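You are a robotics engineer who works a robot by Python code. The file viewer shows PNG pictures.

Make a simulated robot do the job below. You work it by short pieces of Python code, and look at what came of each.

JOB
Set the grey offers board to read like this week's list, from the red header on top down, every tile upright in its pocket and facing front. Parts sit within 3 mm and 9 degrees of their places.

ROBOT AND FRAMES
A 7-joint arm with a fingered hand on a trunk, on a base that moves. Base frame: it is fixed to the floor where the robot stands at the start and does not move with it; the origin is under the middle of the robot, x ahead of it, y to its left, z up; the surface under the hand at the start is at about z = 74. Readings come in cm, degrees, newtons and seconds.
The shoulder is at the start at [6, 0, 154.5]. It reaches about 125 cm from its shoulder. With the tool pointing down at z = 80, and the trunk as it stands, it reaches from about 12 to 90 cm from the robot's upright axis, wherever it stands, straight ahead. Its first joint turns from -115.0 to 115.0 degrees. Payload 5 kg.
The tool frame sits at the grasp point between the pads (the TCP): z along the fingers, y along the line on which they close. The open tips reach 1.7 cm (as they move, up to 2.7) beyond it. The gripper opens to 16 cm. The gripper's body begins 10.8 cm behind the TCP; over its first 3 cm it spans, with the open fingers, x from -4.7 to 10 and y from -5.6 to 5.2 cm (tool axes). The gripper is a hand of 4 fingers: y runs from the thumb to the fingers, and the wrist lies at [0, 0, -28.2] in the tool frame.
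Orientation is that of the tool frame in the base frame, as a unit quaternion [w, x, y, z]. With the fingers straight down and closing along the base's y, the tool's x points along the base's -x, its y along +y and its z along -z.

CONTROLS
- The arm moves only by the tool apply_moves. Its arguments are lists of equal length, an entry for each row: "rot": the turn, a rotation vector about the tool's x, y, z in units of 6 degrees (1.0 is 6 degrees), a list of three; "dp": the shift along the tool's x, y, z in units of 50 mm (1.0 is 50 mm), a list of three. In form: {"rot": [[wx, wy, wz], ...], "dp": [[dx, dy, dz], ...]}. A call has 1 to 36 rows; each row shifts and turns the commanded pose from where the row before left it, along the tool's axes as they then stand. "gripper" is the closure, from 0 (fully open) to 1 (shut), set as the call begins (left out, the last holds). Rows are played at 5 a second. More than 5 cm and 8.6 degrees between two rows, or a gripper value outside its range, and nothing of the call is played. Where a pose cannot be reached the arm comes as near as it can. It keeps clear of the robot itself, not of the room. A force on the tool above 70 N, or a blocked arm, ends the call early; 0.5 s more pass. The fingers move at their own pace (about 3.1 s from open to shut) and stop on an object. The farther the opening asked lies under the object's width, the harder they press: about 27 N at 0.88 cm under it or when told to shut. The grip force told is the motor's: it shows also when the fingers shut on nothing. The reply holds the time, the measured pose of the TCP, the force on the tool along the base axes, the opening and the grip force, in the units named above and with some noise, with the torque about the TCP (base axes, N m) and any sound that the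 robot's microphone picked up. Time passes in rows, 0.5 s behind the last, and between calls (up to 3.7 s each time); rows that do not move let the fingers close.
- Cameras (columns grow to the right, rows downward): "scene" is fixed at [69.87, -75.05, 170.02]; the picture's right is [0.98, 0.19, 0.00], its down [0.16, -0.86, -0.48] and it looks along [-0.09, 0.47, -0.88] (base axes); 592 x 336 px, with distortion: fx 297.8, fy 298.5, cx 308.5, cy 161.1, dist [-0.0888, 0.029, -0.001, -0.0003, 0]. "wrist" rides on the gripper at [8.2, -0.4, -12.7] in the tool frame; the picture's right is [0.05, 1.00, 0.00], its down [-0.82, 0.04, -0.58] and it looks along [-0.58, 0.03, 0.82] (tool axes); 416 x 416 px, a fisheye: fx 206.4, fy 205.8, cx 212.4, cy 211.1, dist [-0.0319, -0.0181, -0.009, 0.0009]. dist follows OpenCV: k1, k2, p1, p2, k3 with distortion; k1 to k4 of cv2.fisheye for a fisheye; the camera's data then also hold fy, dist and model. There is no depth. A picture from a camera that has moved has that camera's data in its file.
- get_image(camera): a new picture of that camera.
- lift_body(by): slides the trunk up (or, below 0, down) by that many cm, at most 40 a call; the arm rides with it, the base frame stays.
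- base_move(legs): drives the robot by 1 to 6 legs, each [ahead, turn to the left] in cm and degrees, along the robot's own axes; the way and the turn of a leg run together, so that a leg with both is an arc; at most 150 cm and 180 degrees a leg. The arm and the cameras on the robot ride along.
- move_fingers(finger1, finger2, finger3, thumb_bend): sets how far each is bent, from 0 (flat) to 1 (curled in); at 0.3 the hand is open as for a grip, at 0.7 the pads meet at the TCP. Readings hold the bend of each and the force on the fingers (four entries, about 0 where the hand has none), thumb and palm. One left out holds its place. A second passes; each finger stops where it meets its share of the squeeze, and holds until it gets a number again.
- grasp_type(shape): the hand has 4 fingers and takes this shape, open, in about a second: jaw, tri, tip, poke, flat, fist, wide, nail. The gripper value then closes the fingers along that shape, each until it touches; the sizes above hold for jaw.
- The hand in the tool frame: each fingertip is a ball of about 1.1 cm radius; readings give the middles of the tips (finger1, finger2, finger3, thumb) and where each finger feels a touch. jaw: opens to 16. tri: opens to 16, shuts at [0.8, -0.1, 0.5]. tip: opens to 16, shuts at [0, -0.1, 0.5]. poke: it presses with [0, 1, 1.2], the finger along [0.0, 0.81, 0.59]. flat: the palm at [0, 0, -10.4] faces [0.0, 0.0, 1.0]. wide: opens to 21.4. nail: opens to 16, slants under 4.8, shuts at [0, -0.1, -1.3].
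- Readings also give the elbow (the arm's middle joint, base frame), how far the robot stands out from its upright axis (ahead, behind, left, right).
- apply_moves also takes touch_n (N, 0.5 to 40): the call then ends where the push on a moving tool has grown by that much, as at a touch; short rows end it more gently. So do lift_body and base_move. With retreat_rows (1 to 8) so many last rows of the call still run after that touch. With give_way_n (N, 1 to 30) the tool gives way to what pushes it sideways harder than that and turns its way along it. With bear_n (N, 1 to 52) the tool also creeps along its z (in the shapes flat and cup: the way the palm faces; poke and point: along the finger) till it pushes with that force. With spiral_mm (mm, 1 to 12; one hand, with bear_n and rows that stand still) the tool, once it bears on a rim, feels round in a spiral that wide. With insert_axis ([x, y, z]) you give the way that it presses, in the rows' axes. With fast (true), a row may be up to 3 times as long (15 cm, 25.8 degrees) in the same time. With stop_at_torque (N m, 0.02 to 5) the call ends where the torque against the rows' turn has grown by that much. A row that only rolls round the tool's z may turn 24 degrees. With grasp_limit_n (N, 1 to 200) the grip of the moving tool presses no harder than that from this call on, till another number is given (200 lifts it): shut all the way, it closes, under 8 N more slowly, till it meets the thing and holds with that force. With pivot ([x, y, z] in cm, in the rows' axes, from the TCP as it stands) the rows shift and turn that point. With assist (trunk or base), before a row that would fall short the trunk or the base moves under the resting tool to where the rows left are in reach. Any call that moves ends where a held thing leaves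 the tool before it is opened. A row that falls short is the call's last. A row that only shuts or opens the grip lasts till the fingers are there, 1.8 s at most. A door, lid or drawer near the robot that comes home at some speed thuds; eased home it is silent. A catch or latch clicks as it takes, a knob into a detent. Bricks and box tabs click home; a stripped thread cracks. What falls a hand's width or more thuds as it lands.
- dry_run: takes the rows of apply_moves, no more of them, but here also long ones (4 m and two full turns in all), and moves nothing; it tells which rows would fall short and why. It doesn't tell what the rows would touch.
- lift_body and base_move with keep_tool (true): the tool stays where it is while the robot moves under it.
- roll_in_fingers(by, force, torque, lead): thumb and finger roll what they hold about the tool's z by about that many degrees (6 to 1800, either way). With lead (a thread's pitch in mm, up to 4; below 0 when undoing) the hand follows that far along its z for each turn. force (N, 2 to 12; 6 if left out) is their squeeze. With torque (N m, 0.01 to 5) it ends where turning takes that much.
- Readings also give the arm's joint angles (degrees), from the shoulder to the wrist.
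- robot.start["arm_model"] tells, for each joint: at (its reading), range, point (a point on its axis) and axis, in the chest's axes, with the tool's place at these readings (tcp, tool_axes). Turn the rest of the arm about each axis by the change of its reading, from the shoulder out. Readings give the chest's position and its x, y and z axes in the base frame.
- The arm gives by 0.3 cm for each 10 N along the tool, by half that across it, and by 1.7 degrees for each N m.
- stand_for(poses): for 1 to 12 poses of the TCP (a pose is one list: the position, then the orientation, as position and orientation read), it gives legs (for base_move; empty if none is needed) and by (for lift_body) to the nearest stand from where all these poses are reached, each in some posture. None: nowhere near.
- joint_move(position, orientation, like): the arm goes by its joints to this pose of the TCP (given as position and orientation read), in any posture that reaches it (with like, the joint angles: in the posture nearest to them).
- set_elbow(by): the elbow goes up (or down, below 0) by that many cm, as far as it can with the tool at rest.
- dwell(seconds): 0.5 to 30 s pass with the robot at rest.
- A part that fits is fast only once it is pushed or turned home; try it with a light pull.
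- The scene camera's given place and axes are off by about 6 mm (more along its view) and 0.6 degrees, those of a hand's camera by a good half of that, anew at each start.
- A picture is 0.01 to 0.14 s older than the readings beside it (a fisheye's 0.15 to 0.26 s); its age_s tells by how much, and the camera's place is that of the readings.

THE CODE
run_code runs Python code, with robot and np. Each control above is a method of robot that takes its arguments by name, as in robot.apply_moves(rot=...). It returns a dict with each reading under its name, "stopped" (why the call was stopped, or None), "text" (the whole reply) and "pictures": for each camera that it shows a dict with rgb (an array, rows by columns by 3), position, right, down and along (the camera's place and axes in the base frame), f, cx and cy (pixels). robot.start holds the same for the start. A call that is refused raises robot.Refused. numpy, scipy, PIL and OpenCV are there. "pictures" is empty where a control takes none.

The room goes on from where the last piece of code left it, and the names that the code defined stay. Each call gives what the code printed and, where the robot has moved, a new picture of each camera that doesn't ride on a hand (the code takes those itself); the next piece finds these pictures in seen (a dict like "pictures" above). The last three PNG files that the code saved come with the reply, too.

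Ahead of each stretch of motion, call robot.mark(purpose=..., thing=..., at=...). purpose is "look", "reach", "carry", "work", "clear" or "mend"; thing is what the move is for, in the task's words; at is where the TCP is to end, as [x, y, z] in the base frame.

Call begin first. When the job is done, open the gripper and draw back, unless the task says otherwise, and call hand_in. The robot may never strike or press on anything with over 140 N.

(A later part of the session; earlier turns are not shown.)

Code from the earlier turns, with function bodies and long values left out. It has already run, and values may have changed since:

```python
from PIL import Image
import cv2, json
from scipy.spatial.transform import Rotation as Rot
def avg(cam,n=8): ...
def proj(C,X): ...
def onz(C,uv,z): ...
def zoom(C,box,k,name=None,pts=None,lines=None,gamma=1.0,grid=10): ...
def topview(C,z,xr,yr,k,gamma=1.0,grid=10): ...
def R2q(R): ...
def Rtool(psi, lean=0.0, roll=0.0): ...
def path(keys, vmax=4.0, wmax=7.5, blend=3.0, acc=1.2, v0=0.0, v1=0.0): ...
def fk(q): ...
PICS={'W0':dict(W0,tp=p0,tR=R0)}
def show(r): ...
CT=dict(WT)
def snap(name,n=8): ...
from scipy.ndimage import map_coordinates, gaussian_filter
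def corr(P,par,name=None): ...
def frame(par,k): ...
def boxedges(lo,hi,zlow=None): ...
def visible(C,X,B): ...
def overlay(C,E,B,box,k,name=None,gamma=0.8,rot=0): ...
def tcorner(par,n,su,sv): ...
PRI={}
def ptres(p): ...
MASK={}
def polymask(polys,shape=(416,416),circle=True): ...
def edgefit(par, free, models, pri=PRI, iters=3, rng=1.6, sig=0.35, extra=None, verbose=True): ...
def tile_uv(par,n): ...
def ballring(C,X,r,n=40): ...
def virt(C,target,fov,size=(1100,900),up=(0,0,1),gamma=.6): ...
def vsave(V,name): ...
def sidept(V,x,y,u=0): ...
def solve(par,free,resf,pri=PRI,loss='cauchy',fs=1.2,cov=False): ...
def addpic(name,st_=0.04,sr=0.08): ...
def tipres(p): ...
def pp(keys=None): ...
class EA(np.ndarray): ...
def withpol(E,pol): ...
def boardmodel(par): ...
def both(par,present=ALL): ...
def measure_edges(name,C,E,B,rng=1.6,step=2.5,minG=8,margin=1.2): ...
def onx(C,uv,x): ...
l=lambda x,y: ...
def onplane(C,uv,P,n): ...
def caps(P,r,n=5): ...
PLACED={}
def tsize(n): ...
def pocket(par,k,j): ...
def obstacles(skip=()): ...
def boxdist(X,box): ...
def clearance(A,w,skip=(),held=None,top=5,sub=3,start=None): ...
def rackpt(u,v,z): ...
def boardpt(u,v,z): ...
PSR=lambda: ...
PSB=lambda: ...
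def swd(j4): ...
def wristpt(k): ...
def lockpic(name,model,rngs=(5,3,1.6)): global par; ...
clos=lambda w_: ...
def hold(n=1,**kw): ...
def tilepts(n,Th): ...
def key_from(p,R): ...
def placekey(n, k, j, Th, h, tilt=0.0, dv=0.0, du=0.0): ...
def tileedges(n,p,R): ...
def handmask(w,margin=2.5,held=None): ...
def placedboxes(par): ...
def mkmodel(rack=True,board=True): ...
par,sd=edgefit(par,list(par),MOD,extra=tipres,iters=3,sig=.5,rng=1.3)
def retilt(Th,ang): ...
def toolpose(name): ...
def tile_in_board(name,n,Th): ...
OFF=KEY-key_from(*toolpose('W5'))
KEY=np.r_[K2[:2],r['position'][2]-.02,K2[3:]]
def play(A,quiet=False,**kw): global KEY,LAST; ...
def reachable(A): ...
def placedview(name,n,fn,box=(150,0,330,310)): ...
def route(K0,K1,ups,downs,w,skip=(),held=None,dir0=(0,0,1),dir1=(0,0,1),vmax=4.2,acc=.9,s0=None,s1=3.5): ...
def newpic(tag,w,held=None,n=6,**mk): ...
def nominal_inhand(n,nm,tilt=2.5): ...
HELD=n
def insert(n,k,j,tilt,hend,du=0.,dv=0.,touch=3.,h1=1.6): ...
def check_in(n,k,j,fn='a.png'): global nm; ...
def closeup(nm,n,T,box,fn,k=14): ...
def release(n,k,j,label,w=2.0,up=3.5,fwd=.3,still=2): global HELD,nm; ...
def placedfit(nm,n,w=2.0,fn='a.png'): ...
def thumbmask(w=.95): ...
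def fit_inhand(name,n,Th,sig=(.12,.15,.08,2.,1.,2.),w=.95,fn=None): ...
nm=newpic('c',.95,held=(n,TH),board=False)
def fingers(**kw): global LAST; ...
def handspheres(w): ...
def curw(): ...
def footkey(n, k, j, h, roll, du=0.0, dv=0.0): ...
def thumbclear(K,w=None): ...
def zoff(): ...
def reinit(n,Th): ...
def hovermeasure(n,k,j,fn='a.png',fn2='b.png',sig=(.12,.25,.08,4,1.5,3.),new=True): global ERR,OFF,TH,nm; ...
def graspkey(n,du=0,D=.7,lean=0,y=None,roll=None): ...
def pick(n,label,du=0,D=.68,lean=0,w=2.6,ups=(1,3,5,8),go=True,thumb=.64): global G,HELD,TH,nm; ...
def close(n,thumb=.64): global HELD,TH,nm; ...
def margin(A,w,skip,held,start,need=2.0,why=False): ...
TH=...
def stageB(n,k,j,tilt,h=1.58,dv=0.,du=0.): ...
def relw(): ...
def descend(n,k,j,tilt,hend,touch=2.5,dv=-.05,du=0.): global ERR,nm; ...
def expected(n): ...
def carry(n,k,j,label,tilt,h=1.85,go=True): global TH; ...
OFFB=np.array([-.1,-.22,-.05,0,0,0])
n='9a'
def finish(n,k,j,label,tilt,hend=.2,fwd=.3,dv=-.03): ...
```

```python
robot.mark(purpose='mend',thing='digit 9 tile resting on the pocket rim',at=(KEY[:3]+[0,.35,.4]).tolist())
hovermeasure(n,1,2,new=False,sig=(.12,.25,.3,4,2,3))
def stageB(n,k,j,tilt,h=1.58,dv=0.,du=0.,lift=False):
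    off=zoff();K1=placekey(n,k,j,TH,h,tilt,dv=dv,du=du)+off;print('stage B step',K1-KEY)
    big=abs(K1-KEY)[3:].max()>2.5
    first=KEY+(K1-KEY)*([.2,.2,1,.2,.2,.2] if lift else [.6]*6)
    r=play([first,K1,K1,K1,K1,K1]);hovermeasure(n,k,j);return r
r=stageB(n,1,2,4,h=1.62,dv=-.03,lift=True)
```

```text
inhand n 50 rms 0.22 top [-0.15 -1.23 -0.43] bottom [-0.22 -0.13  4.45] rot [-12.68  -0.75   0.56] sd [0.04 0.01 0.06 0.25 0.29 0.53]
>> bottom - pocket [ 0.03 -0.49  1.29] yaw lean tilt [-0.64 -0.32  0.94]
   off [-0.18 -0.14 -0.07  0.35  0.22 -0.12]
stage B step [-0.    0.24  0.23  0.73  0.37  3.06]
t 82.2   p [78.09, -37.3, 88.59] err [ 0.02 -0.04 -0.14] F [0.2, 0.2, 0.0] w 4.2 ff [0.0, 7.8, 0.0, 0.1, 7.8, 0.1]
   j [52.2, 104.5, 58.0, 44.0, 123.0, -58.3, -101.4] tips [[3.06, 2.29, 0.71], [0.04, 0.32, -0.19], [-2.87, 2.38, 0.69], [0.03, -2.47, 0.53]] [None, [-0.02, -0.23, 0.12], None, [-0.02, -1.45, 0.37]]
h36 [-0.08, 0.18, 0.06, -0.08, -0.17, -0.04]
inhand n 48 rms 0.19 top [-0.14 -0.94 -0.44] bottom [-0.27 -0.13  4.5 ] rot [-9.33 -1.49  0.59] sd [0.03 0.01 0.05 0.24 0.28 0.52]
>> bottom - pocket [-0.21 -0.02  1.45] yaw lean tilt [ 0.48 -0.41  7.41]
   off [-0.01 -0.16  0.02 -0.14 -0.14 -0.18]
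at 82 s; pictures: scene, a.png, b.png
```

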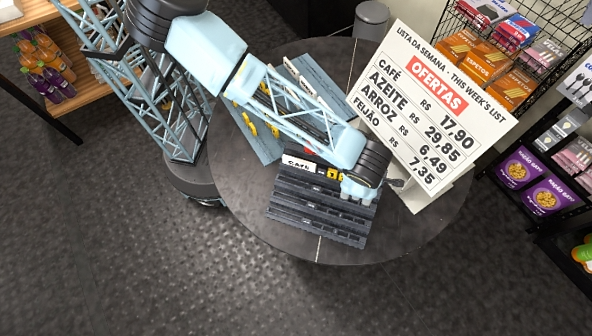

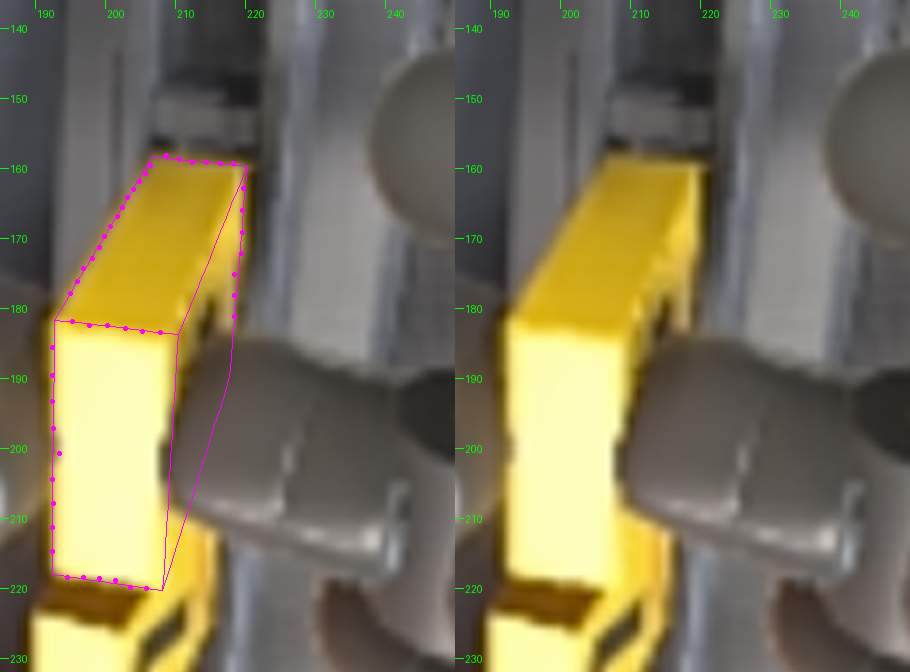

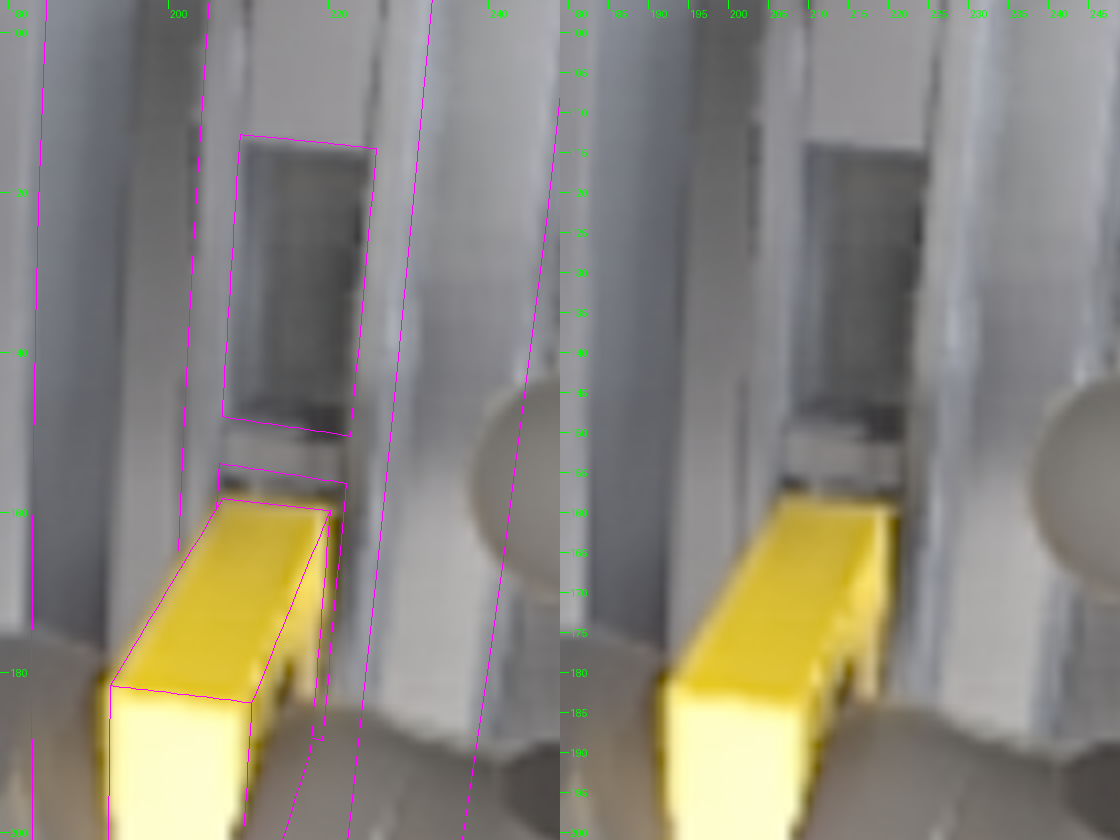

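```python
def measure_edges(name,C,E,B,rng=1.6,step=2.5,minG=8,margin=1.2):
    pol=getattr(E,'pol',np.zeros(len(E))); E=np.asarray(E)
    uvE=proj(C,E); ln=np.linalg.norm(uvE[:,0]-uvE[:,1],axis=1); idx=[];ts=[]
    for i,l in enumerate(ln):
        if l<2*margin+.2 or l>900: continue
        n_=int(min(max(1,(l-2*margin)/(1.5 if l<25 else 4)),20)); tt=(margin+(np.arange(n_)+.5)/n_*(l-2*margin))/l
        idx+=[i]*n_; ts+=list(tt)
    idx=np.array(idx);ts=np.array(ts); X=E[idx,0]*(1-ts[:,None])+E[idx,1]*ts[:,None]; D=E[idx,1]-E[idx,0]; D/=np.linalg.norm(D,axis=1,keepdims=True)
    uv=proj(C,X); tg=proj(C,X+.01*D)-uv; tg/=np.linalg.norm(tg,axis=1,keepdims=True)+1e-12; nr=np.stack([-tg[:,1],tg[:,0]],1)
    sg=np.sign(((proj(C,X+.01*np.cross([0,0,1],D))-uv)*nr).sum(1))*pol[idx]
    H,Wd=C['rgb'].shape[:2]; ok=(uv[:,0]>3)&(uv[:,1]>3)&(uv[:,0]<Wd-4)&(uv[:,1]<H-4)&((X-C['position'])@C['along']>0)
    ok[ok]&=MASK[name][np.round(uv[ok,1]).astype(int),np.round(uv[ok,0]).astype(int)]==0
    ok[ok]&=visible(C,X[ok],B)
    idx,ts,uv,nr,tg,sg=idx[ok],ts[ok],uv[ok],nr[ok],tg[ok],sg[ok]
    ss=np.arange(-rng-.5,rng+.51,.1); pr=0
    lin=C['rgb']
    for o in (-.7,0,.7):
        Q=uv[:,None]+nr[:,None]*ss[None,:,None]+o*tg[:,None]
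        pr=pr+np.stack([map_coordinates(lin[...,ch],[Q[...,1],Q[...,0]],order=3) for ch in range(3)],-1)/3
    df=pr[:,10:]-pr[:,:-10]; g=np.where(sg[:,None]==0,np.linalg.norm(df,axis=2),df.sum(2)/1.73*sg[:,None]); sm=ss[5:-5]; j=(g*np.exp(-(sm/(2*rng))**2)).argmax(1)
    for it in range(5):
        ii=np.arange(len(j)); j=np.where(g[ii,np.minimum(j+1,len(sm)-1)]>g[ii,j],np.minimum(j+1,len(sm)-1),np.where(g[ii,np.maximum(j-1,0)]>g[ii,j],np.maximum(j-1,0),j))
    gm=g[np.arange(len(j)),j]; ok=(j>0)&(j<len(sm)-1)&(gm>minG)
    return dict(idx=idx[ok],t=ts[ok],q=(uv+nr*sm[j][:,None])[ok],n=nr[ok],w=np.minimum(gm[ok]/60,1)**.5)
def boardmodel(par):
    o,R=frame(par,'b');E=[];B=[];p=par;pol=[]
    for k in range(5):
        v=-k*p['bp'];z=p['bz']-k*p['br'];zr=z+p['bh']
        def box(lo,hi): B.append((o,R,np.array(lo,float),np.array(hi,float)))
        box((0,v-p['bp']/2,70),(p['bl'],v+p['bp']/2,z))
        box((0,v-p['brw'],z-.1),(p['bl'],v+p['brw'],zr))
        E+=boxedges((0,v-p['brw'],z),(p['bl'],v+p['brw'],zr)); pol+=[1]*4
        e=boxedges((0,v-p['bp']/2,z),(p['bl'],v+p['bp']/2,z),p['ztab']+.3)
        E+=[e[0],e[1],e[3]]+([e[2],e[6],e[7]] if k==0 else []); pol+=[1,1,1]+([1,0,0] if k==0 else [])
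        pk=[(p['bh0'],p['bh1'])] if k==0 else [(p['bw0'],p['bw1'])]+[(p[f'bd{j}']-p['bdl'],p[f'bd{j}']+p['bdl']) for j in range(4)]
        for u0,u1 in pk: E+=boxedges((u0,v-p['bpw'],z),(u1,v+p['bpw'],zr)); pol+=[-1]*4
        if k: box((12.7,v-.5,z),(15.3,v+.5,zr+1.6)); box((23.1,v-.5,z),(24.0,v+.5,zr+.9))
    return withpol(np.array(E)@R.T+o,pol),B
def modelwith(placed,held):
    global PLACED,HELD
    sv=(PLACED,HELD);PLACED={k:sv[0][k] for k in placed};HELD=held;m=mkmodel(rack=False);PLACED,HELD=sv;return m
BP={'W5':([],'HDR'),'h13':(['HDR'],'CAFE'),'i16':(['HDR'],'CAFE'),'h21':(['HDR','CAFE'],'1b'),'i23':(['HDR','CAFE'],'1b'),'h23':(['HDR','CAFE'],'1b'),'h27':(['HDR','CAFE','1b'],'7b'),'i29':(['HDR','CAFE','1b'],'7b'),'h33':(['HDR','CAFE','1b','7b'],'9a'),'h36':(['HDR','CAFE','1b','7b'],'9a')}
BM={k:modelwith(*v) for k,v in BP.items() if k in PICS}
for k in BM: lockpic(k,BM[k],(2.5,1.5))
pri=dict(PRI);free=['bp','br','bh','brw','bpw','bl','bw0','bw1','bd0','bd1','bd2','bd3','bdl']
for k in BM:
    for a_ in 'tr':
        for c_ in 'xyz': free.append(f'{k}.{a_}{c_}');pri[f'{k}.{a_}{c_}']=(0,.15)
for k in ('bp','br','bh','bl','bw0','bd0'): pri[k]=({'bp':4.8,'br':2.6,'bh':1.22}.get(k,par[k]),.02)
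par,sd=edgefit(par,free,BM,pri=pri,iters=3,rng=1.4,sig=.5);pp(free[:13])
for k in BM: print(k,[round(par[f'{k}.{a_}{c_}'],2) for a_ in 'tr' for c_ in 'xyz'])
hovermeasure(n,1,2,new=False)
E,B=BM['h36'](par);overlay(corr(PICS[nm],par,nm),np.asarray(E),B,(150,60,330,200),7,'c.png',gamma=.7)
```

```text
W5 [0.02, 0.11, -0.11, 0.04, 0.02, 0.04]
h13 [-0.12, 0.06, -0.06, 0.17, -0.05, -0.06]
i16 [-0.03, -0.04, -0.05, 0.01, -0.03, -0.07]
h21 [-0.05, 0.19, -0.11, 0.02, -0.1, -0.13]
h23 [0.02, 0.11, -0.01, -0.06, -0.05, -0.04]
h27 [-0.05, 0.05, 0.09, 0.11, -0.04, -0.08]
i29 [-0.17, 0.05, -0.0, 0.0, -0.25, 0.27]
h33 [-0.09, 0.05, 0.01, 0.06, -0.01, -0.16]
h36 [-0.08, 0.04, 0.03, 0.12, -0.16, -0.18]
{'W5': (629, 0.16), 'h13': (465, 0.29), 'i16': (399, 0.29), 'h21': (610, 0.32), 'h23': (635, 0.3), 'h27': (490, 0.3), 'i29': (472, 0.37), 'h33': (404, 0.31), 'h36': (380, 0.32)}
bp=4.79(0.01) br=2.60(0.01) bh=1.22(0.01) brw=1.13(0.00) bpw=0.73(0.00) bl=33.43(0.02) bw0=0.84(0.02) bw1=12.00(0.02) bd0=17.34(0.01) bd1=21.12(0.01) bd2=25.97(0.01) bd3=29.76(0.02) bdl=1.62(0.00)
W5 [0.03, 0.08, -0.08, 0.05, 0.07, 0.07]
h13 [-0.1, 0.08, -0.01, 0.12, 0.02, 0.02]
i16 [-0.01, -0.02, -0.02, 0.01, 0.07, -0.02]
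h21 [-0.02, 0.15, -0.08, 0.05, -0.01, -0.1]
h23 [0.03, 0.06, 0.02, -0.01, 0.01, -0.04]
h27 [-0.02, 0.04, 0.11, 0.11, 0.05, -0.03]
i29 [-0.14, 0.01, 0.03, 0.05, -0.14, 0.28]
h33 [-0.06, 0.02, 0.03, 0.07, 0.09, -0.1]
h36 [-0.03, 0.02, 0.03, 0.11, -0.02, -0.11]
inhand n 48 rms 0.19 top [-0.15 -0.94 -0.41] bottom [-0.29 -0.13  4.52] rot [-9.38 -1.49  0.58] sd [0.03 0.01 0.05 0.24 0.28 0.51]
>> bottom - pocket [-0.11 -0.01  1.41] yaw lean tilt [ 0.39 -0.64  7.44]
   off [-0.12 -0.15  0.05  0.    0.1  -0.26]
at 82 s; pictures: a.png, b.png, c.png
```

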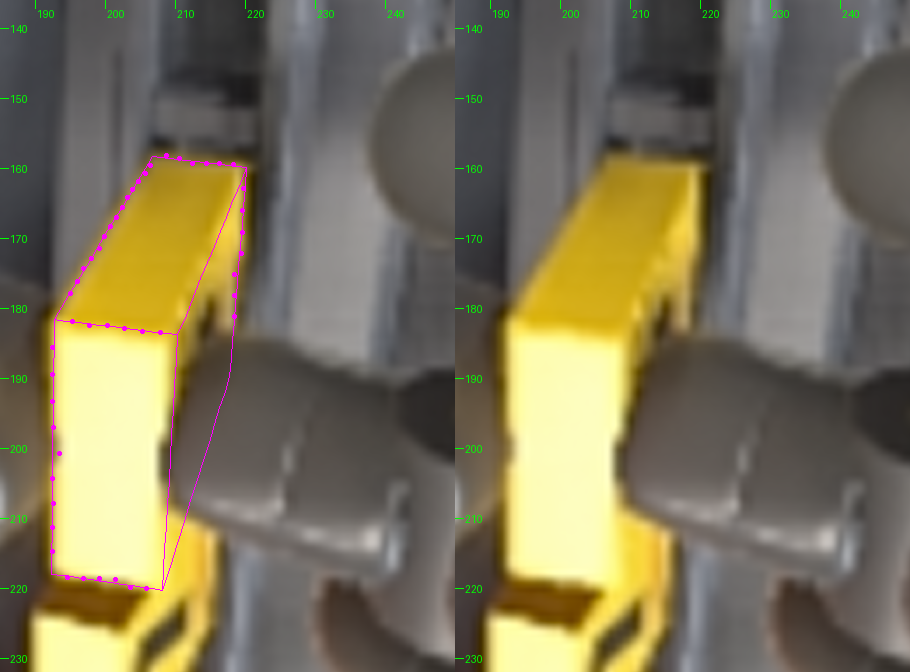

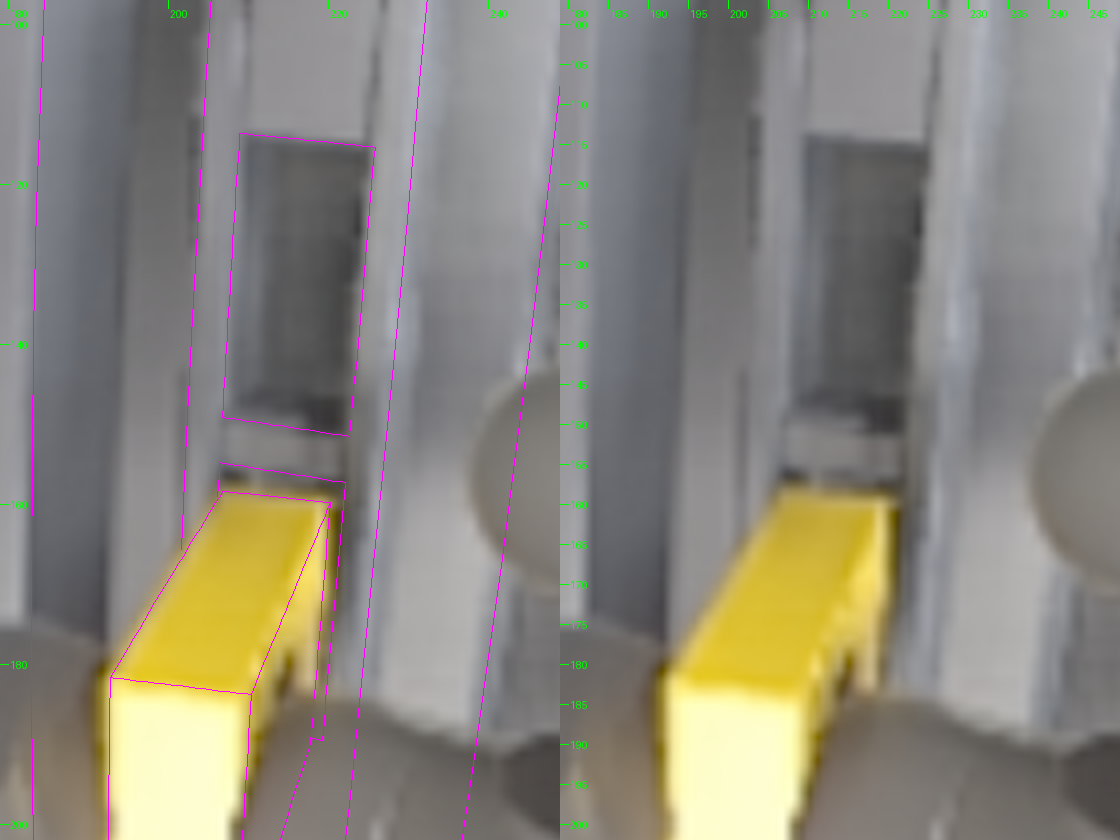

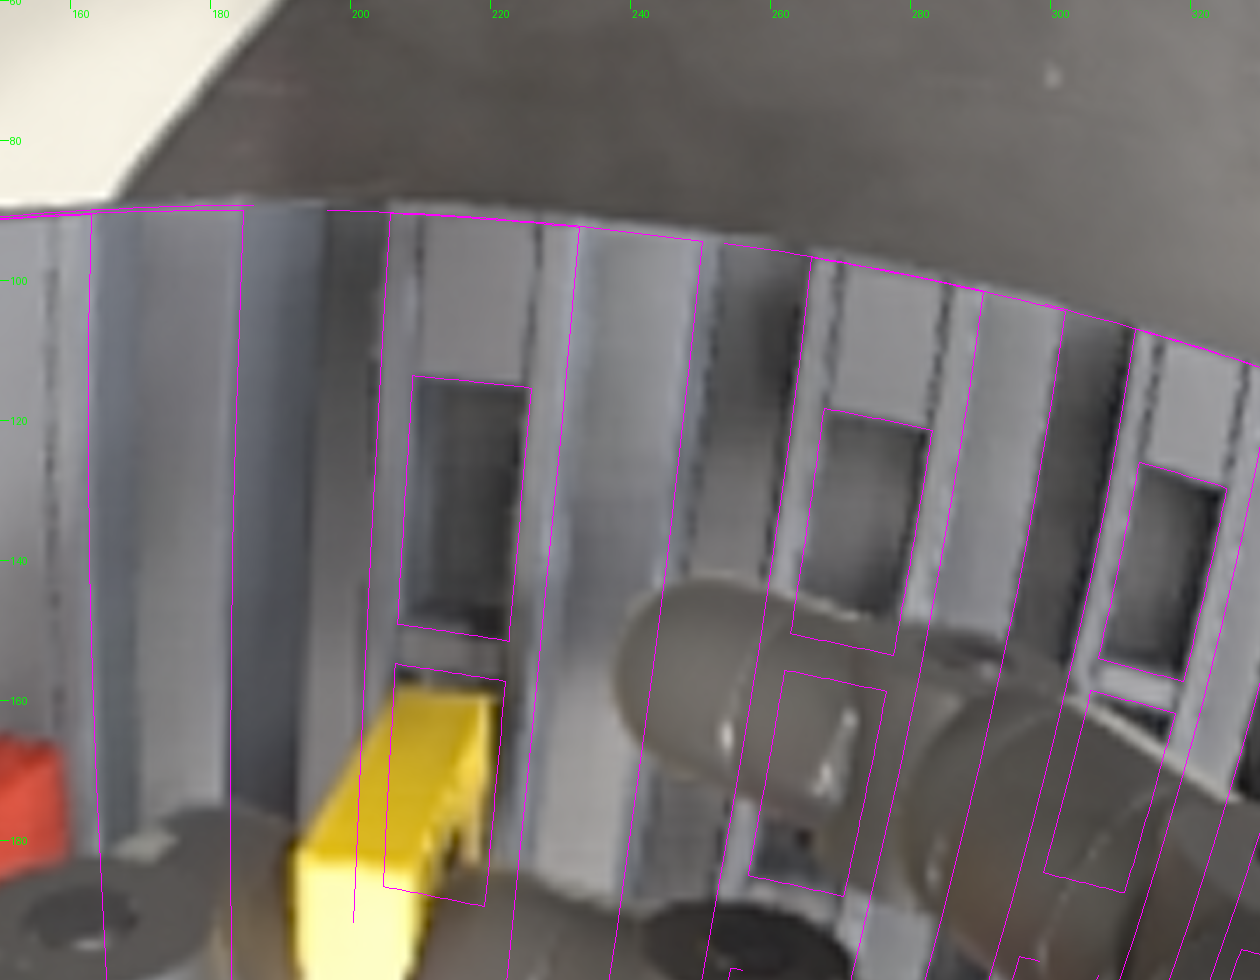

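```python
par['bl']=33.5
robot.mark(purpose='carry',thing='digit 9 tile into its pocket',at=(KEY[:3]-[0,0,1.2]).tolist())
r,ok=descend(n,1,2,7.2,.25,dv=-.03,du=-.02);print(ok)
if ok: release(n,1,2,'digit 9 tile',w=relw(),up=3.5,fwd=.4);placedfit(nm,n)
```

```text
first step [ 0.03 -0.01  0.01 -0.28  0.66 -0.25] end clearance [(0.98, 'thumb', 'PHDR', 0.0), (1.42, 'thumb', 'board0', 0.0), (1.57, 'f2', 'board3', 0.0)]
t 83.8   p [78.19, -37.18, 87.53] err [ 0.08  0.03 -0.04] F [0.1, 0.0, -0.2] w 4.19 ff [0.1, 7.5, 0.1, 0.0, 8.0, 0.0]
   j [51.6, 104.7, 55.9, 43.4, 125.1, -56.4, -101.9] tips [[3.06, 2.29, 0.71], [0.04, 0.32, -0.19], [-2.87, 2.38, 0.69], [0.03, -2.47, 0.53]] [None, [-0.07, -0.34, 0.03], None, [-0.02, -1.49, 0.31]]
i37 [-0.02, 0.15, -0.07, -0.24, -0.0, 0.06]
>> foot - pocket [-0.05  0.11  0.4 ] yaw lean tilt [0.07 0.27 7.23]
   top face shift px [ 0.38 -0.12]
True
release clearance [(1.08, 'thumb', 'PHDR', 0.0), (1.5, 'thumb', 'board0', 0.0)]
t 85.5   p [78.03, -37.59, 90.94] err [-0.02  0.02 -0.13] F [0.7, 1.1, -0.6] w 2.41 ff [0.1, 0.0, 0.0, 0.0, 0.1, 0.0]
r38 [-0.04, -0.16, 0.18, 0.11, -0.15, -0.21]
at 87 s; pictures: scene, b.png, a.png
```

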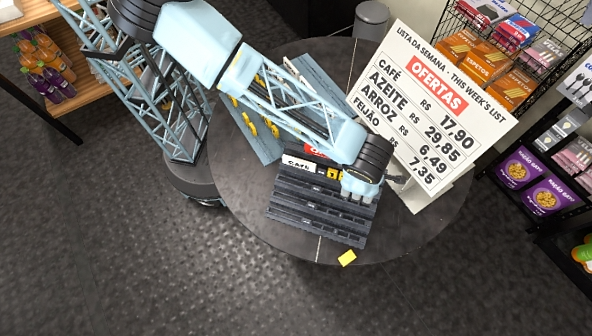

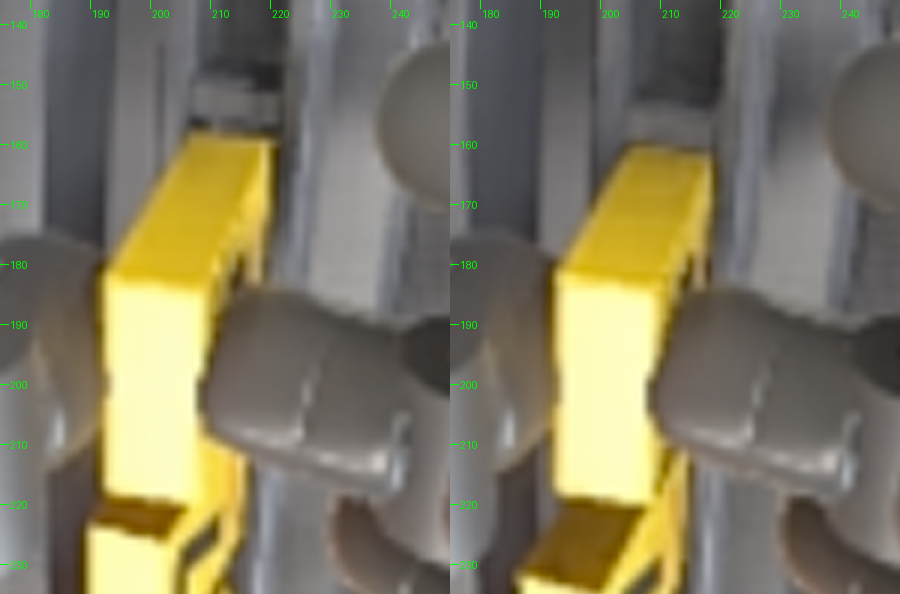

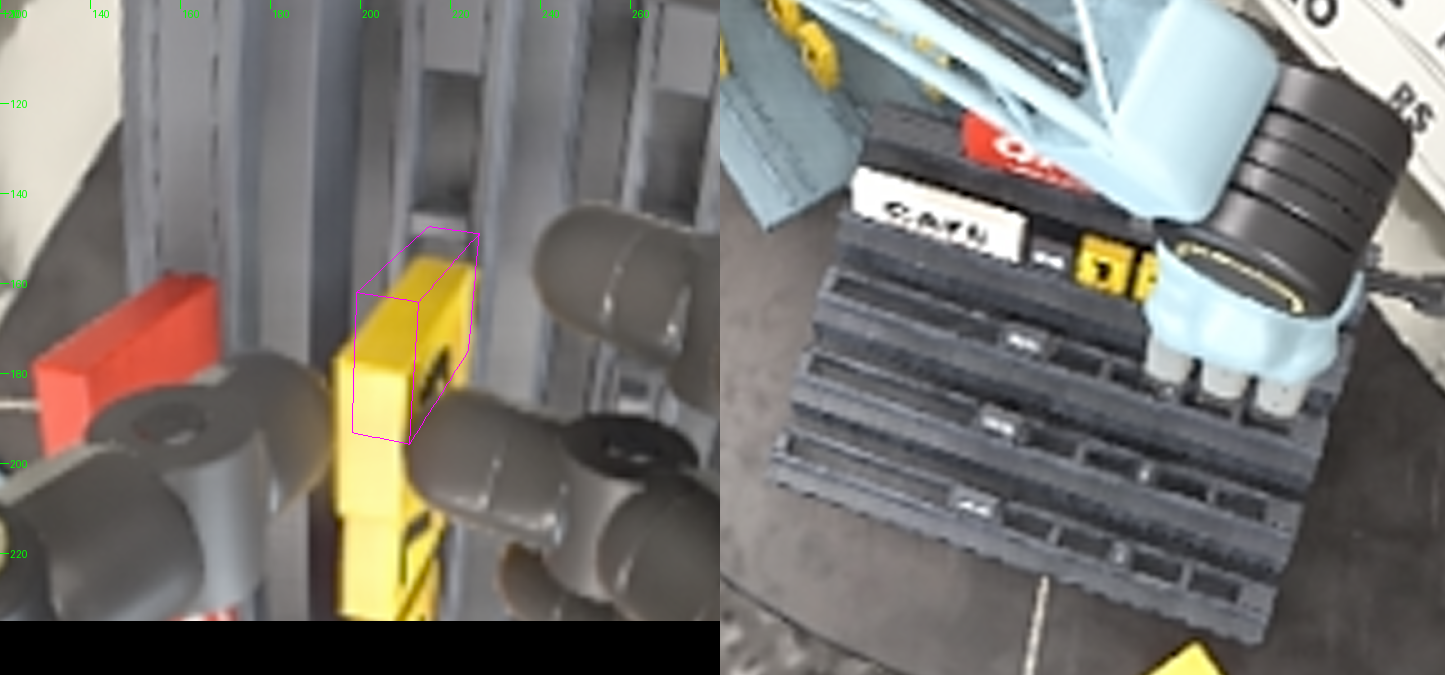

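```python
print(LAST['text'])
PLACED.pop('9a')
S1=corr(avg('scene',16),par);zoom(S1,(325,235,375,280),22,'a.png',grid=5,gamma=.8)
snap('tmp',8);zoom(PICS['tmp'],(0,0,416,416),3,'b.png',grid=20,gamma=.8)
topview(S1,74.6,(55,100),(-66,-36),26,.8,grid=5).save('c.png')
```

```text
time: 85.5
position: [78.03, -37.59, 90.94]
orientation: [-0.141, 0.988, -0.065, 0.023]
contact_force: [0.7, 1.1, -0.6]
wrist_torque: [0.0, -0.01, 0.02]
gripper_width: 2.41
gripper_force: 0.1
shape: jaw
bend: [0.63, 0.73, 0.63, 0.64]
finger forces: [0.1, 0.0, 0.0, 0.0, 0.1, 0.0]
fingertips: [[3.01, 2.34, 0.59], [0.06, 0.5, -0.17], [-2.87, 2.38, 0.69], [0.03, -2.83, 0.6]]
joint angles: [53.2, 101.0, 54.5, 48.3, 126.2, -56.1, -100.0]
elbow: [38.05, -36.5, 142.49]
joints allow a turn about the tool's z of: [280.0, -70.0]
trunk travel left (down, up): [-89.7, 9.3]
robot x, y, heading: [0.18, -0.5, -0.1]
stands out: [87.9, 31.0, 35.0, 51.2]
chest position: [0.02, 0.04, 154.32]
chest axes: [[1.0, 0.0, -0.0001], [0.0, 1.0, 0.0002], [0.0001, -0.0002, 1.0]]
at 87 s; pictures: a.png, b.png, c.png
```

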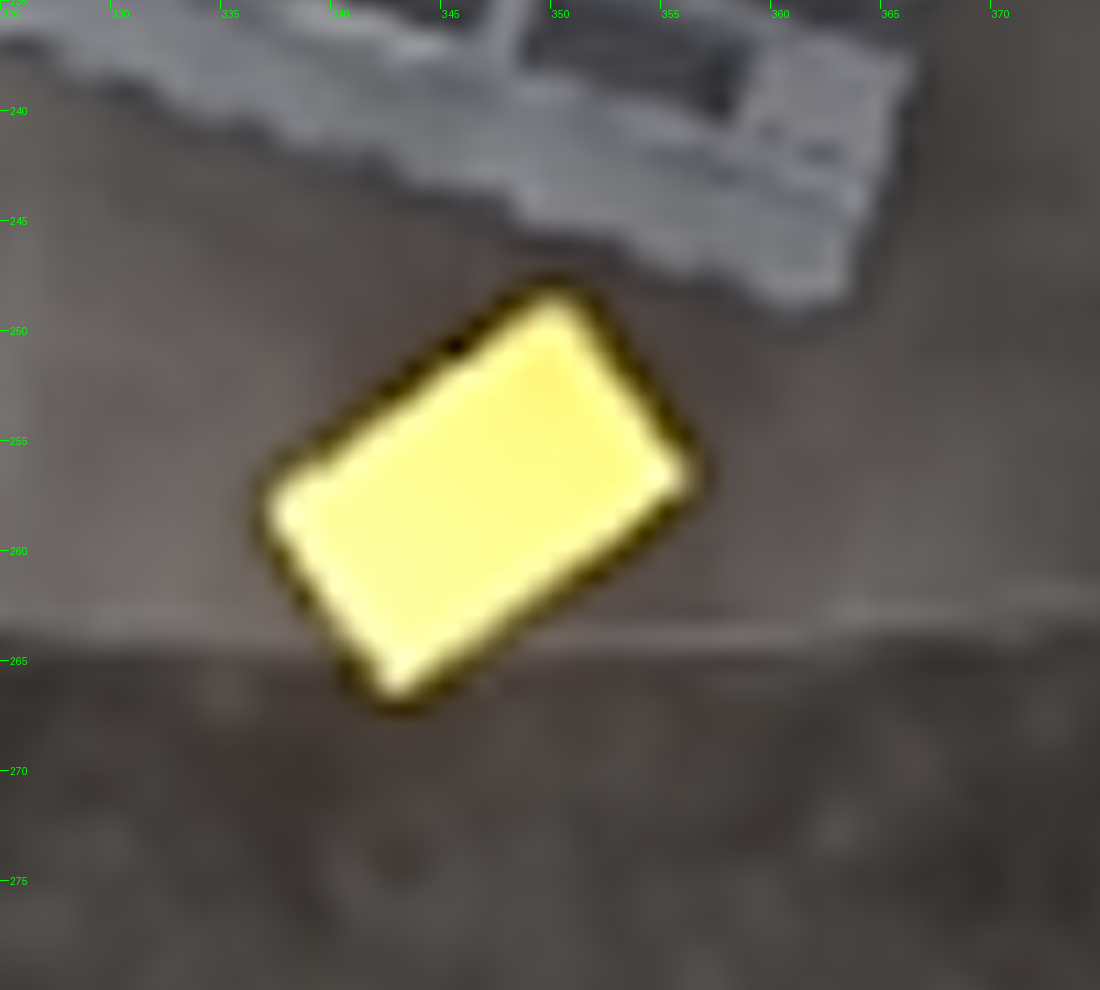

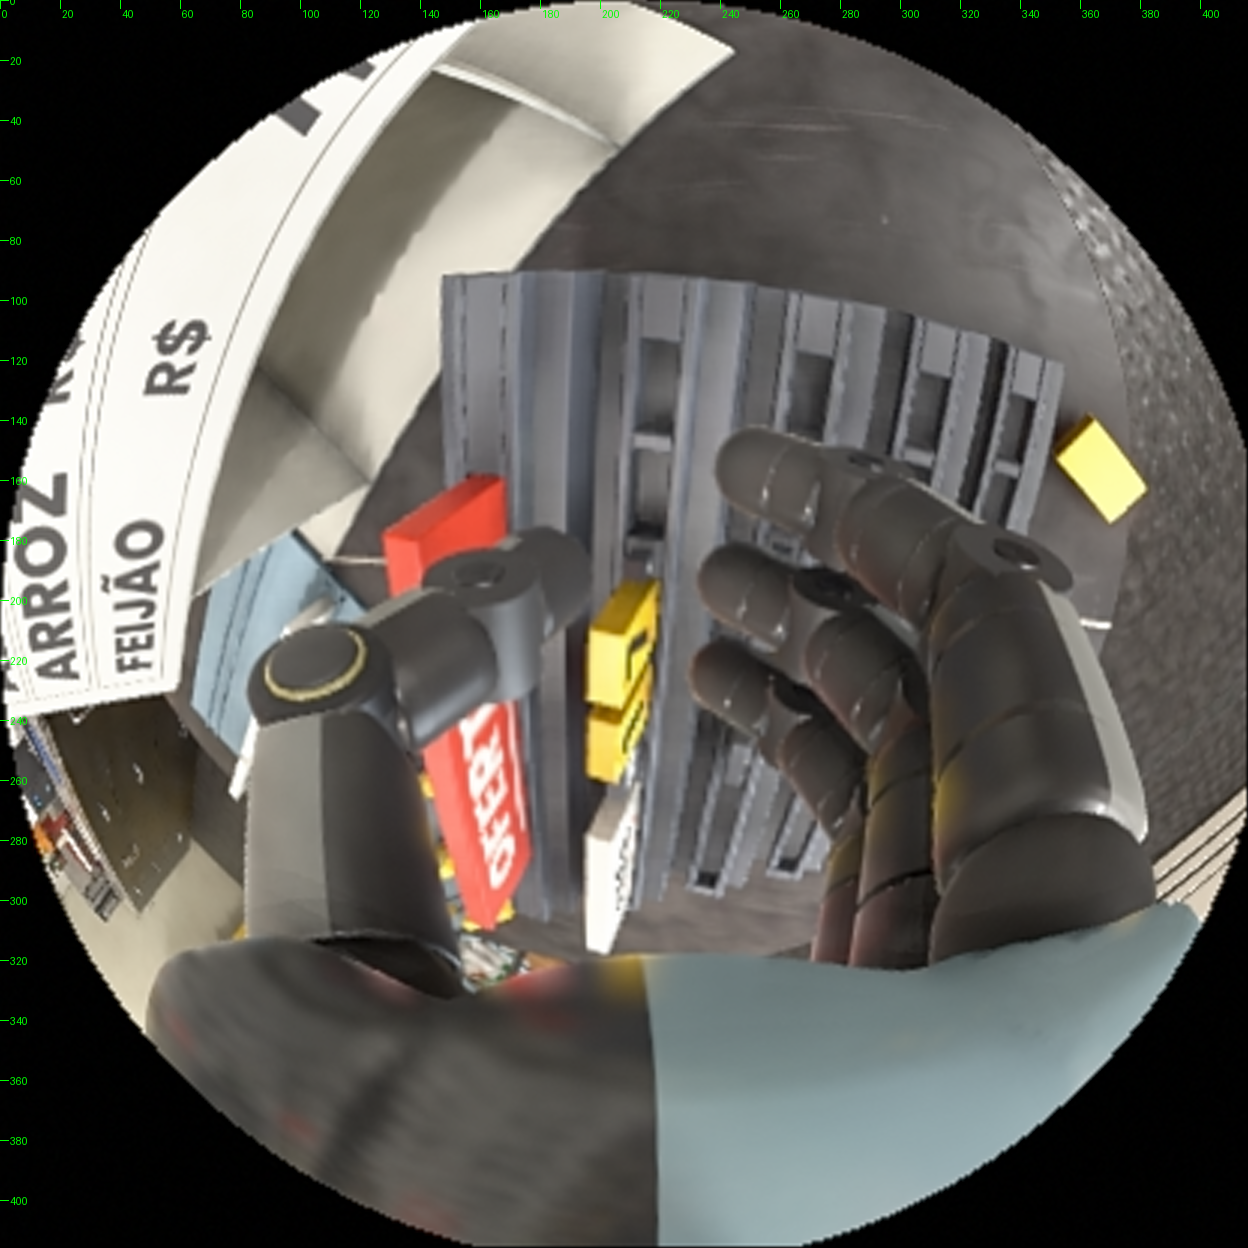

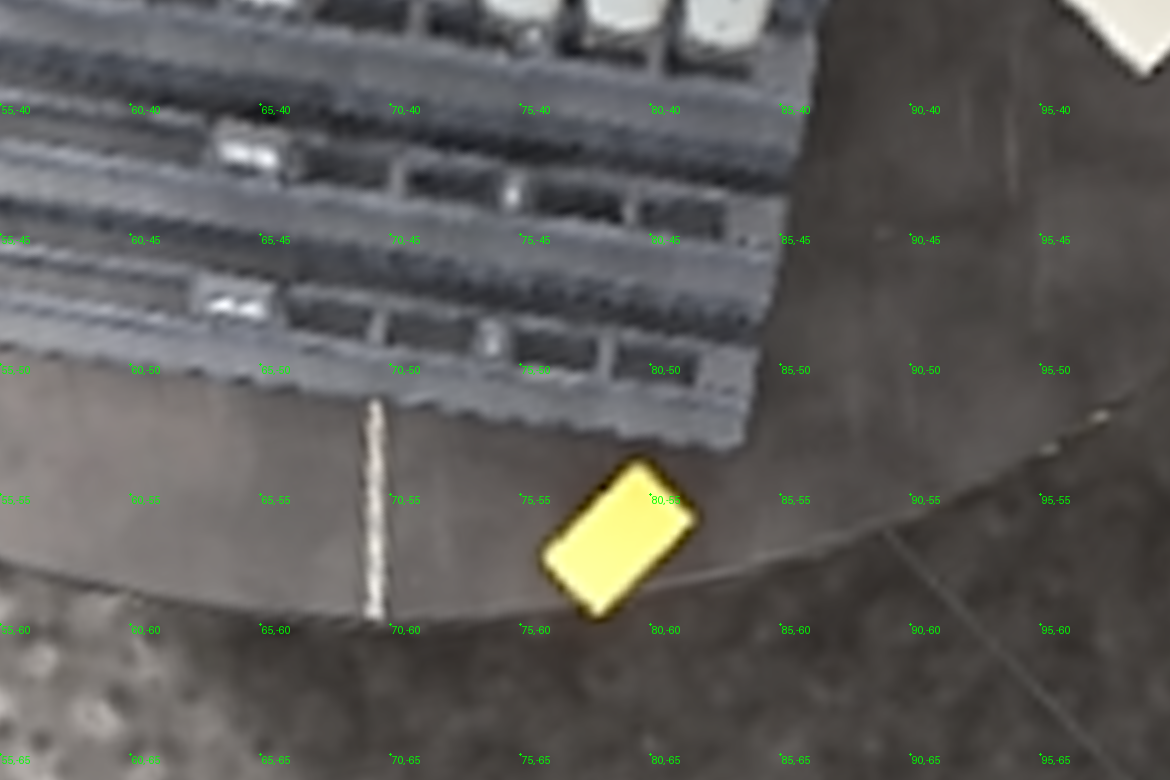

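```python
PICS['F0']=PICS['tmp'];MASK['F0']=handmask(2.7);addpic('F0');HELD='9a';lockpic('F0',mkmodel(rack=False),(2.2,1.3))
PICS['S1']=avg('scene',16);MASK['S1']=np.zeros((336,592),np.uint8)
par.update(fx=78.7,fy=-56.5,fa=45.,fz=75.2,fl=5.,fw=3.)
def flatmodel(p):
    o,R=frame(p,'f');lo=np.array([-p['fl']/2,-p['fw']/2,74]);hi=np.array([p['fl']/2,p['fw']/2,p['fz']]);return withpol(np.array(boxedges(lo,hi))@R.T+o,[1]*4),[(o,R,lo,hi)]
pri=dict(PRI,fz=(75.2,.1),fl=(5.05,.05),fw=(3.05,.05))
for rg in (3,1.5): par,sd=edgefit(par,['fx','fy','fa','fz','fl','fw'],{'F0':flatmodel,'S1':flatmodel},pri=pri,rng=rg,sig=.3*rg)
pp(['fx','fy','fa','fz','fl','fw'])
E,B=flatmodel(par);CF=corr(PICS['F0'],par,'F0');overlay(CF,np.asarray(E),B,(335,115,400,200),11,'a.png')
# table edge
pts=[]
for u in list(range(290,334,4))+list(range(360,400,4)):
    col=S1['rgb'][245:272,u].mean(1);g=np.diff(gaussian_filter(col,.7));j=g.argmin();pts.append(onz(S1,np.array([u,245+j+.5]),74.0)[:2])
pts=np.array(pts);print(pts.T)
print('edge y at x=78..82',np.polyval(np.polyfit(pts[:,0],pts[:,1],2),[76,78,80,82]))
o,R=frame(par,'f');cs=[o+R@[a_,b_,75.2] for a_,b_ in((-2.5,-1.5),(2.5,-1.5),(2.5,1.5),(-2.5,1.5))];print(np.array(cs));ob,Rb=frame(par,'b');print((np.array(cs)-ob)@Rb)
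```

```text
F0 [0.01, -0.16, 0.11, 0.11, -0.05, -0.17]
{'F0': (24, 0.88), 'S1': (27, 0.57)}
{'F0': (18, 0.49), 'S1': (26, 0.15)}
fx=78.80(0.04) fy=-56.69(0.03) fa=46.32(1.24) fz=74.97(0.07) fl=4.98(0.03) fw=3.07(0.04)
[[ 61.12  62.48  63.78  65.13  66.41  67.69  68.97  69.54  71.52  72.74  74.01  82.6   84.37  85.6   86.84  88.04  89.31  90.49  91.69  92.92  94.15]
 [-58.72 -59.08 -59.14 -59.51 -59.57 -59.64 -59.7  -55.83 -59.83 -59.6  -59.67 -53.07 -57.46 -57.24 -57.01 -56.49 -56.57 -55.74 -54.91 -54.38 -53.85]]
edge y at x=78..82 [-58.34 -58.06 -57.74 -57.37]
[[ 78.15 -59.54  75.2 ]
 [ 81.61 -55.92  75.2 ]
 [ 79.44 -53.85  75.2 ]
 [ 75.98 -57.47  75.2 ]]
[[ 29.2  -28.44  75.2 ]
 [ 32.11 -24.38  75.2 ]
 [ 29.67 -22.63  75.2 ]
 [ 26.76 -26.69  75.2 ]]
at 87 s; pictures: a.png
```

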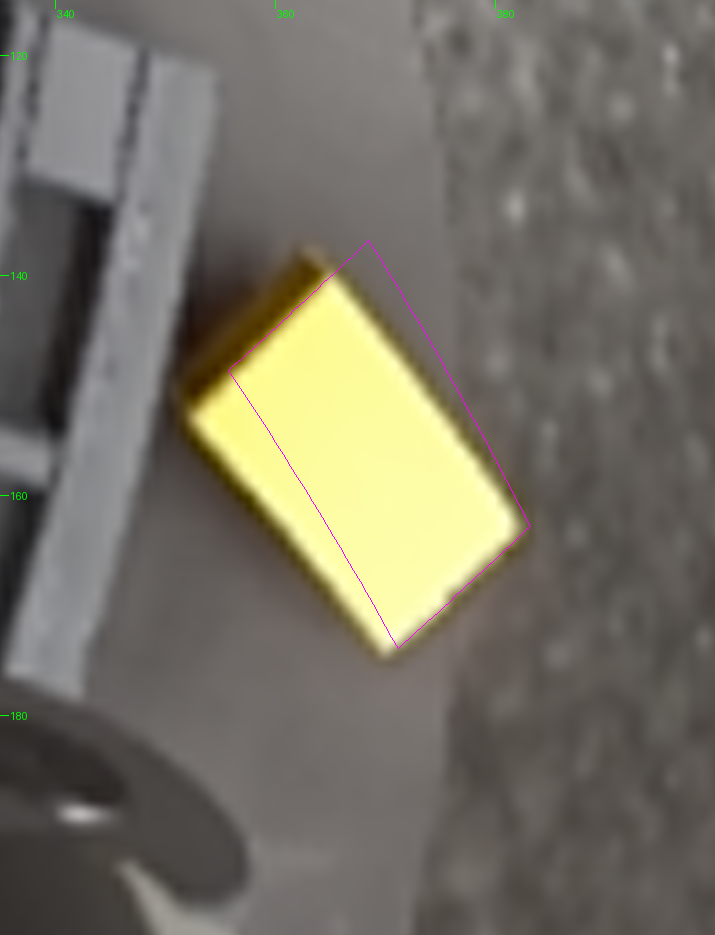

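```python
d_=robot.dwell(seconds=.5);LAST=d_;show(d_)
snap('F0',10);lockpic('F0',mkmodel(rack=False),(2.2,1.3));PICS['S1']=avg('scene',16)
for rg in (4,3,1.5): par,sd=edgefit(par,['fx','fy','fa','fz','fl','fw'],{'F0':flatmodel,'S1':flatmodel},pri=pri,rng=rg,sig=.3*rg)
pp(['fx','fy','fa','fz','fl','fw'])
E,B=flatmodel(par);CF=corr(PICS['F0'],par,'F0');overlay(CF,np.asarray(E),B,(335,115,400,200),9,'a.png');overlay(corr(PICS['S1'],par),np.asarray(E),B,(325,235,375,280),15,'b.png')
```

```text
t 87.0 stop None p [78.04, -37.58, 90.93] F [0.2, 0.7, -0.5] T [0.01, -0.01, 0.03] w 2.58 gf 0.0
   j [53.2, 101.0, 54.5, 48.2, 126.3, -56.1, -100.0] ff [0.0, 0.0, 0.0, 0.0, 0.0, 0.0] chest [0.02, 0.04, 154.32] xyh [0.18, -0.5, -0.1]
   tips [[3.01, 2.34, 0.59], [-0.02, 2.35, 0.52], [-2.87, 2.38, 0.69], [0.01, -2.61, 0.37]] bend [0.63, 0.64, 0.63, 0.64]
   !! mean force: [-0.26, -0.21, -0.02]
F0 [0.01, -0.16, 0.12, 0.11, -0.05, -0.17]
{'F0': (31, 0.15), 'S1': (28, 0.29)}
{'F0': (30, 0.15), 'S1': (28, 0.22)}
{'F0': (30, 0.13), 'S1': (28, 0.15)}
fx=78.75(0.02) fy=-56.79(0.03) fa=44.40(0.74) fz=75.00(0.06) fl=5.05(0.03) fw=3.08(0.03)
at 87 s; pictures: scene, a.png, b.png
```

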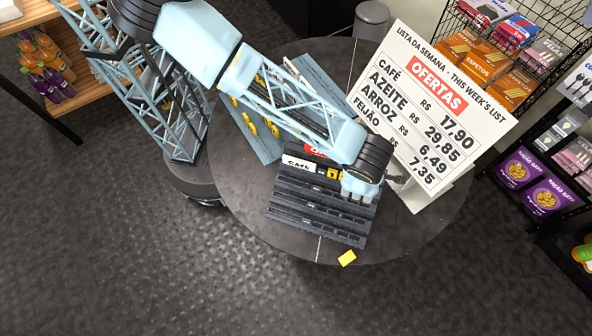

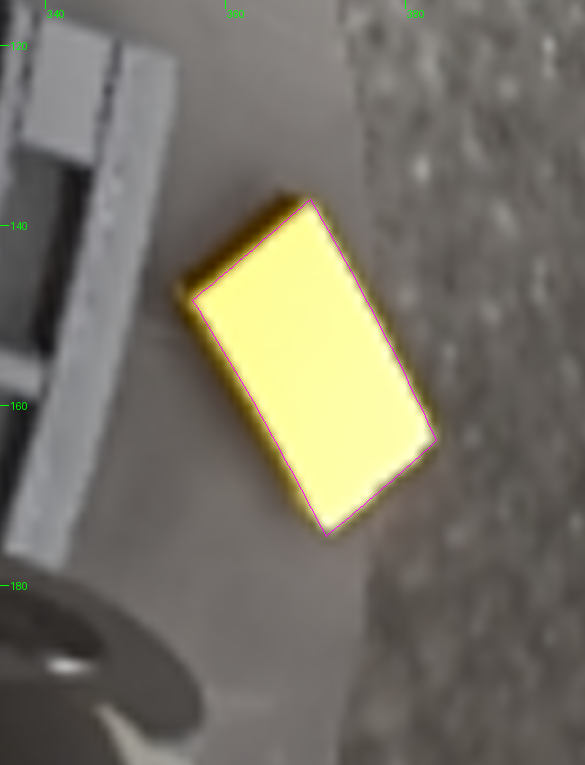

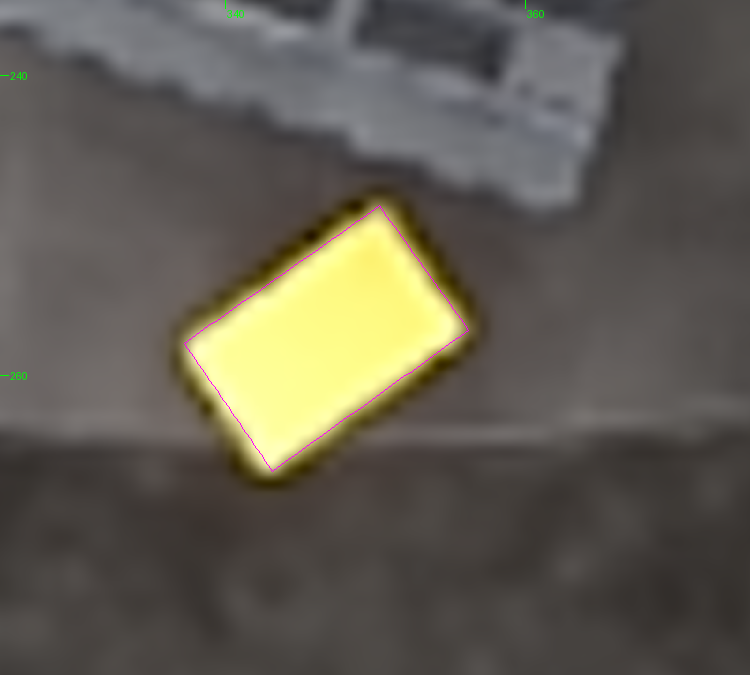

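```python
HELD=None;OUT={'9a'}
_obst=obstacles
def obstacles(skip=()):
    O=_obst(tuple(skip)+tuple(OUT));O['table']=(np.array([69.,-6.5,0]),np.eye(3),np.array([-52,-52.5,60]),np.array([52,52,74.]));return O
FA=par['fa'];o,Rf=frame(par,'f');PIN=o+Rf@[-.2,0,75.2]
KF=np.r_[PIN-Rtool(FA-90,50)@[0,0,.5],FA-90,50,0];print(KF,wristpt(KF),np.linalg.norm(wristpt(KF)-[6,0,116.5]))
P1=np.array([74.,-50.,96.,-75.,20.,3.])
A=path([KEY,KEY+[0,-1.5,3,0,0,0],P1],vmax=3.5,acc=.9);print(clearance(A,2.7),clearance([P1],16,start=P1))
print(robot.stand_for(poses=[list(map(float,KF[:3]))+R2q(Rtool(*KF[3:]))])['text'])
if reachable(A):
    robot.mark(purpose='mend',thing='fallen digit 9 tile',at=KF[:3].tolist())
    r=play(A)
    r=robot.grasp_type(shape='tip');LAST=r;show(r)
```

```text
[ 78.33 -57.2   75.52 -45.6   50.     0.  ] [ 62.89 -72.31  93.65] 94.80679498184153
[(2.27, 'thumb', 'PHDR', 0.0), (2.79, 'f3', 'P7b', 0.0), (3.62, 'thumb', 'P7b', 0.0), (4.11, 'f2', 'P7b', 0.0), (4.3, 'thumb', 'board1', 0.0)] [(8.7, 'thumb', 'P7b', 0.0), (8.8, 'thumb', 'P1b', 0.0), (10.18, 'thumb', 'PHDR', 0.0), (11.54, 'thumb', 'board5', 0.0), (11.6, 'thumb', 'board4', 0.0)]
legs: [[0.0, -71.6], [23.72, 0.0], [0.0, 71.6]]
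by: -30.0
t 89.3   p [73.97, -49.89, 95.88] err [-0.03  0.11 -0.12] F [0.3, 0.7, 0.1] w 2.58 ff [0.1, 0.0, 0.0, 0.0, 0.0, 0.0]
   j [69.3, 95.9, 55.9, 63.9, 116.2, -40.3, -121.7] tips [[3.01, 2.34, 0.59], [-0.02, 2.35, 0.52], [-2.87, 2.38, 0.69], [0.01, -2.61, 0.37]] 
t 90.2 stop None p [74.01, -49.98, 95.96] F [-0.2, -0.4, -0.8] T [0.03, -0.01, 0.03] w 15.95 gf 0.1
   j [69.3, 95.9, 55.9, 63.8, 116.2, -40.3, -121.7] ff [0.0, 0.1, 0.0, 0.1, 0.0, 0.0] chest [0.01, 0.04, 154.3] xyh [0.18, -0.5, -0.1]
   tips [[2.97, 12.2, -1.34], [0.01, 8.84, 0.66], [-2.99, 12.21, -1.36], [0.04, -8.8, 0.61]] bend [0.03, 0.31, 0.03, 0.32]
at 90 s; pictures: scene
```

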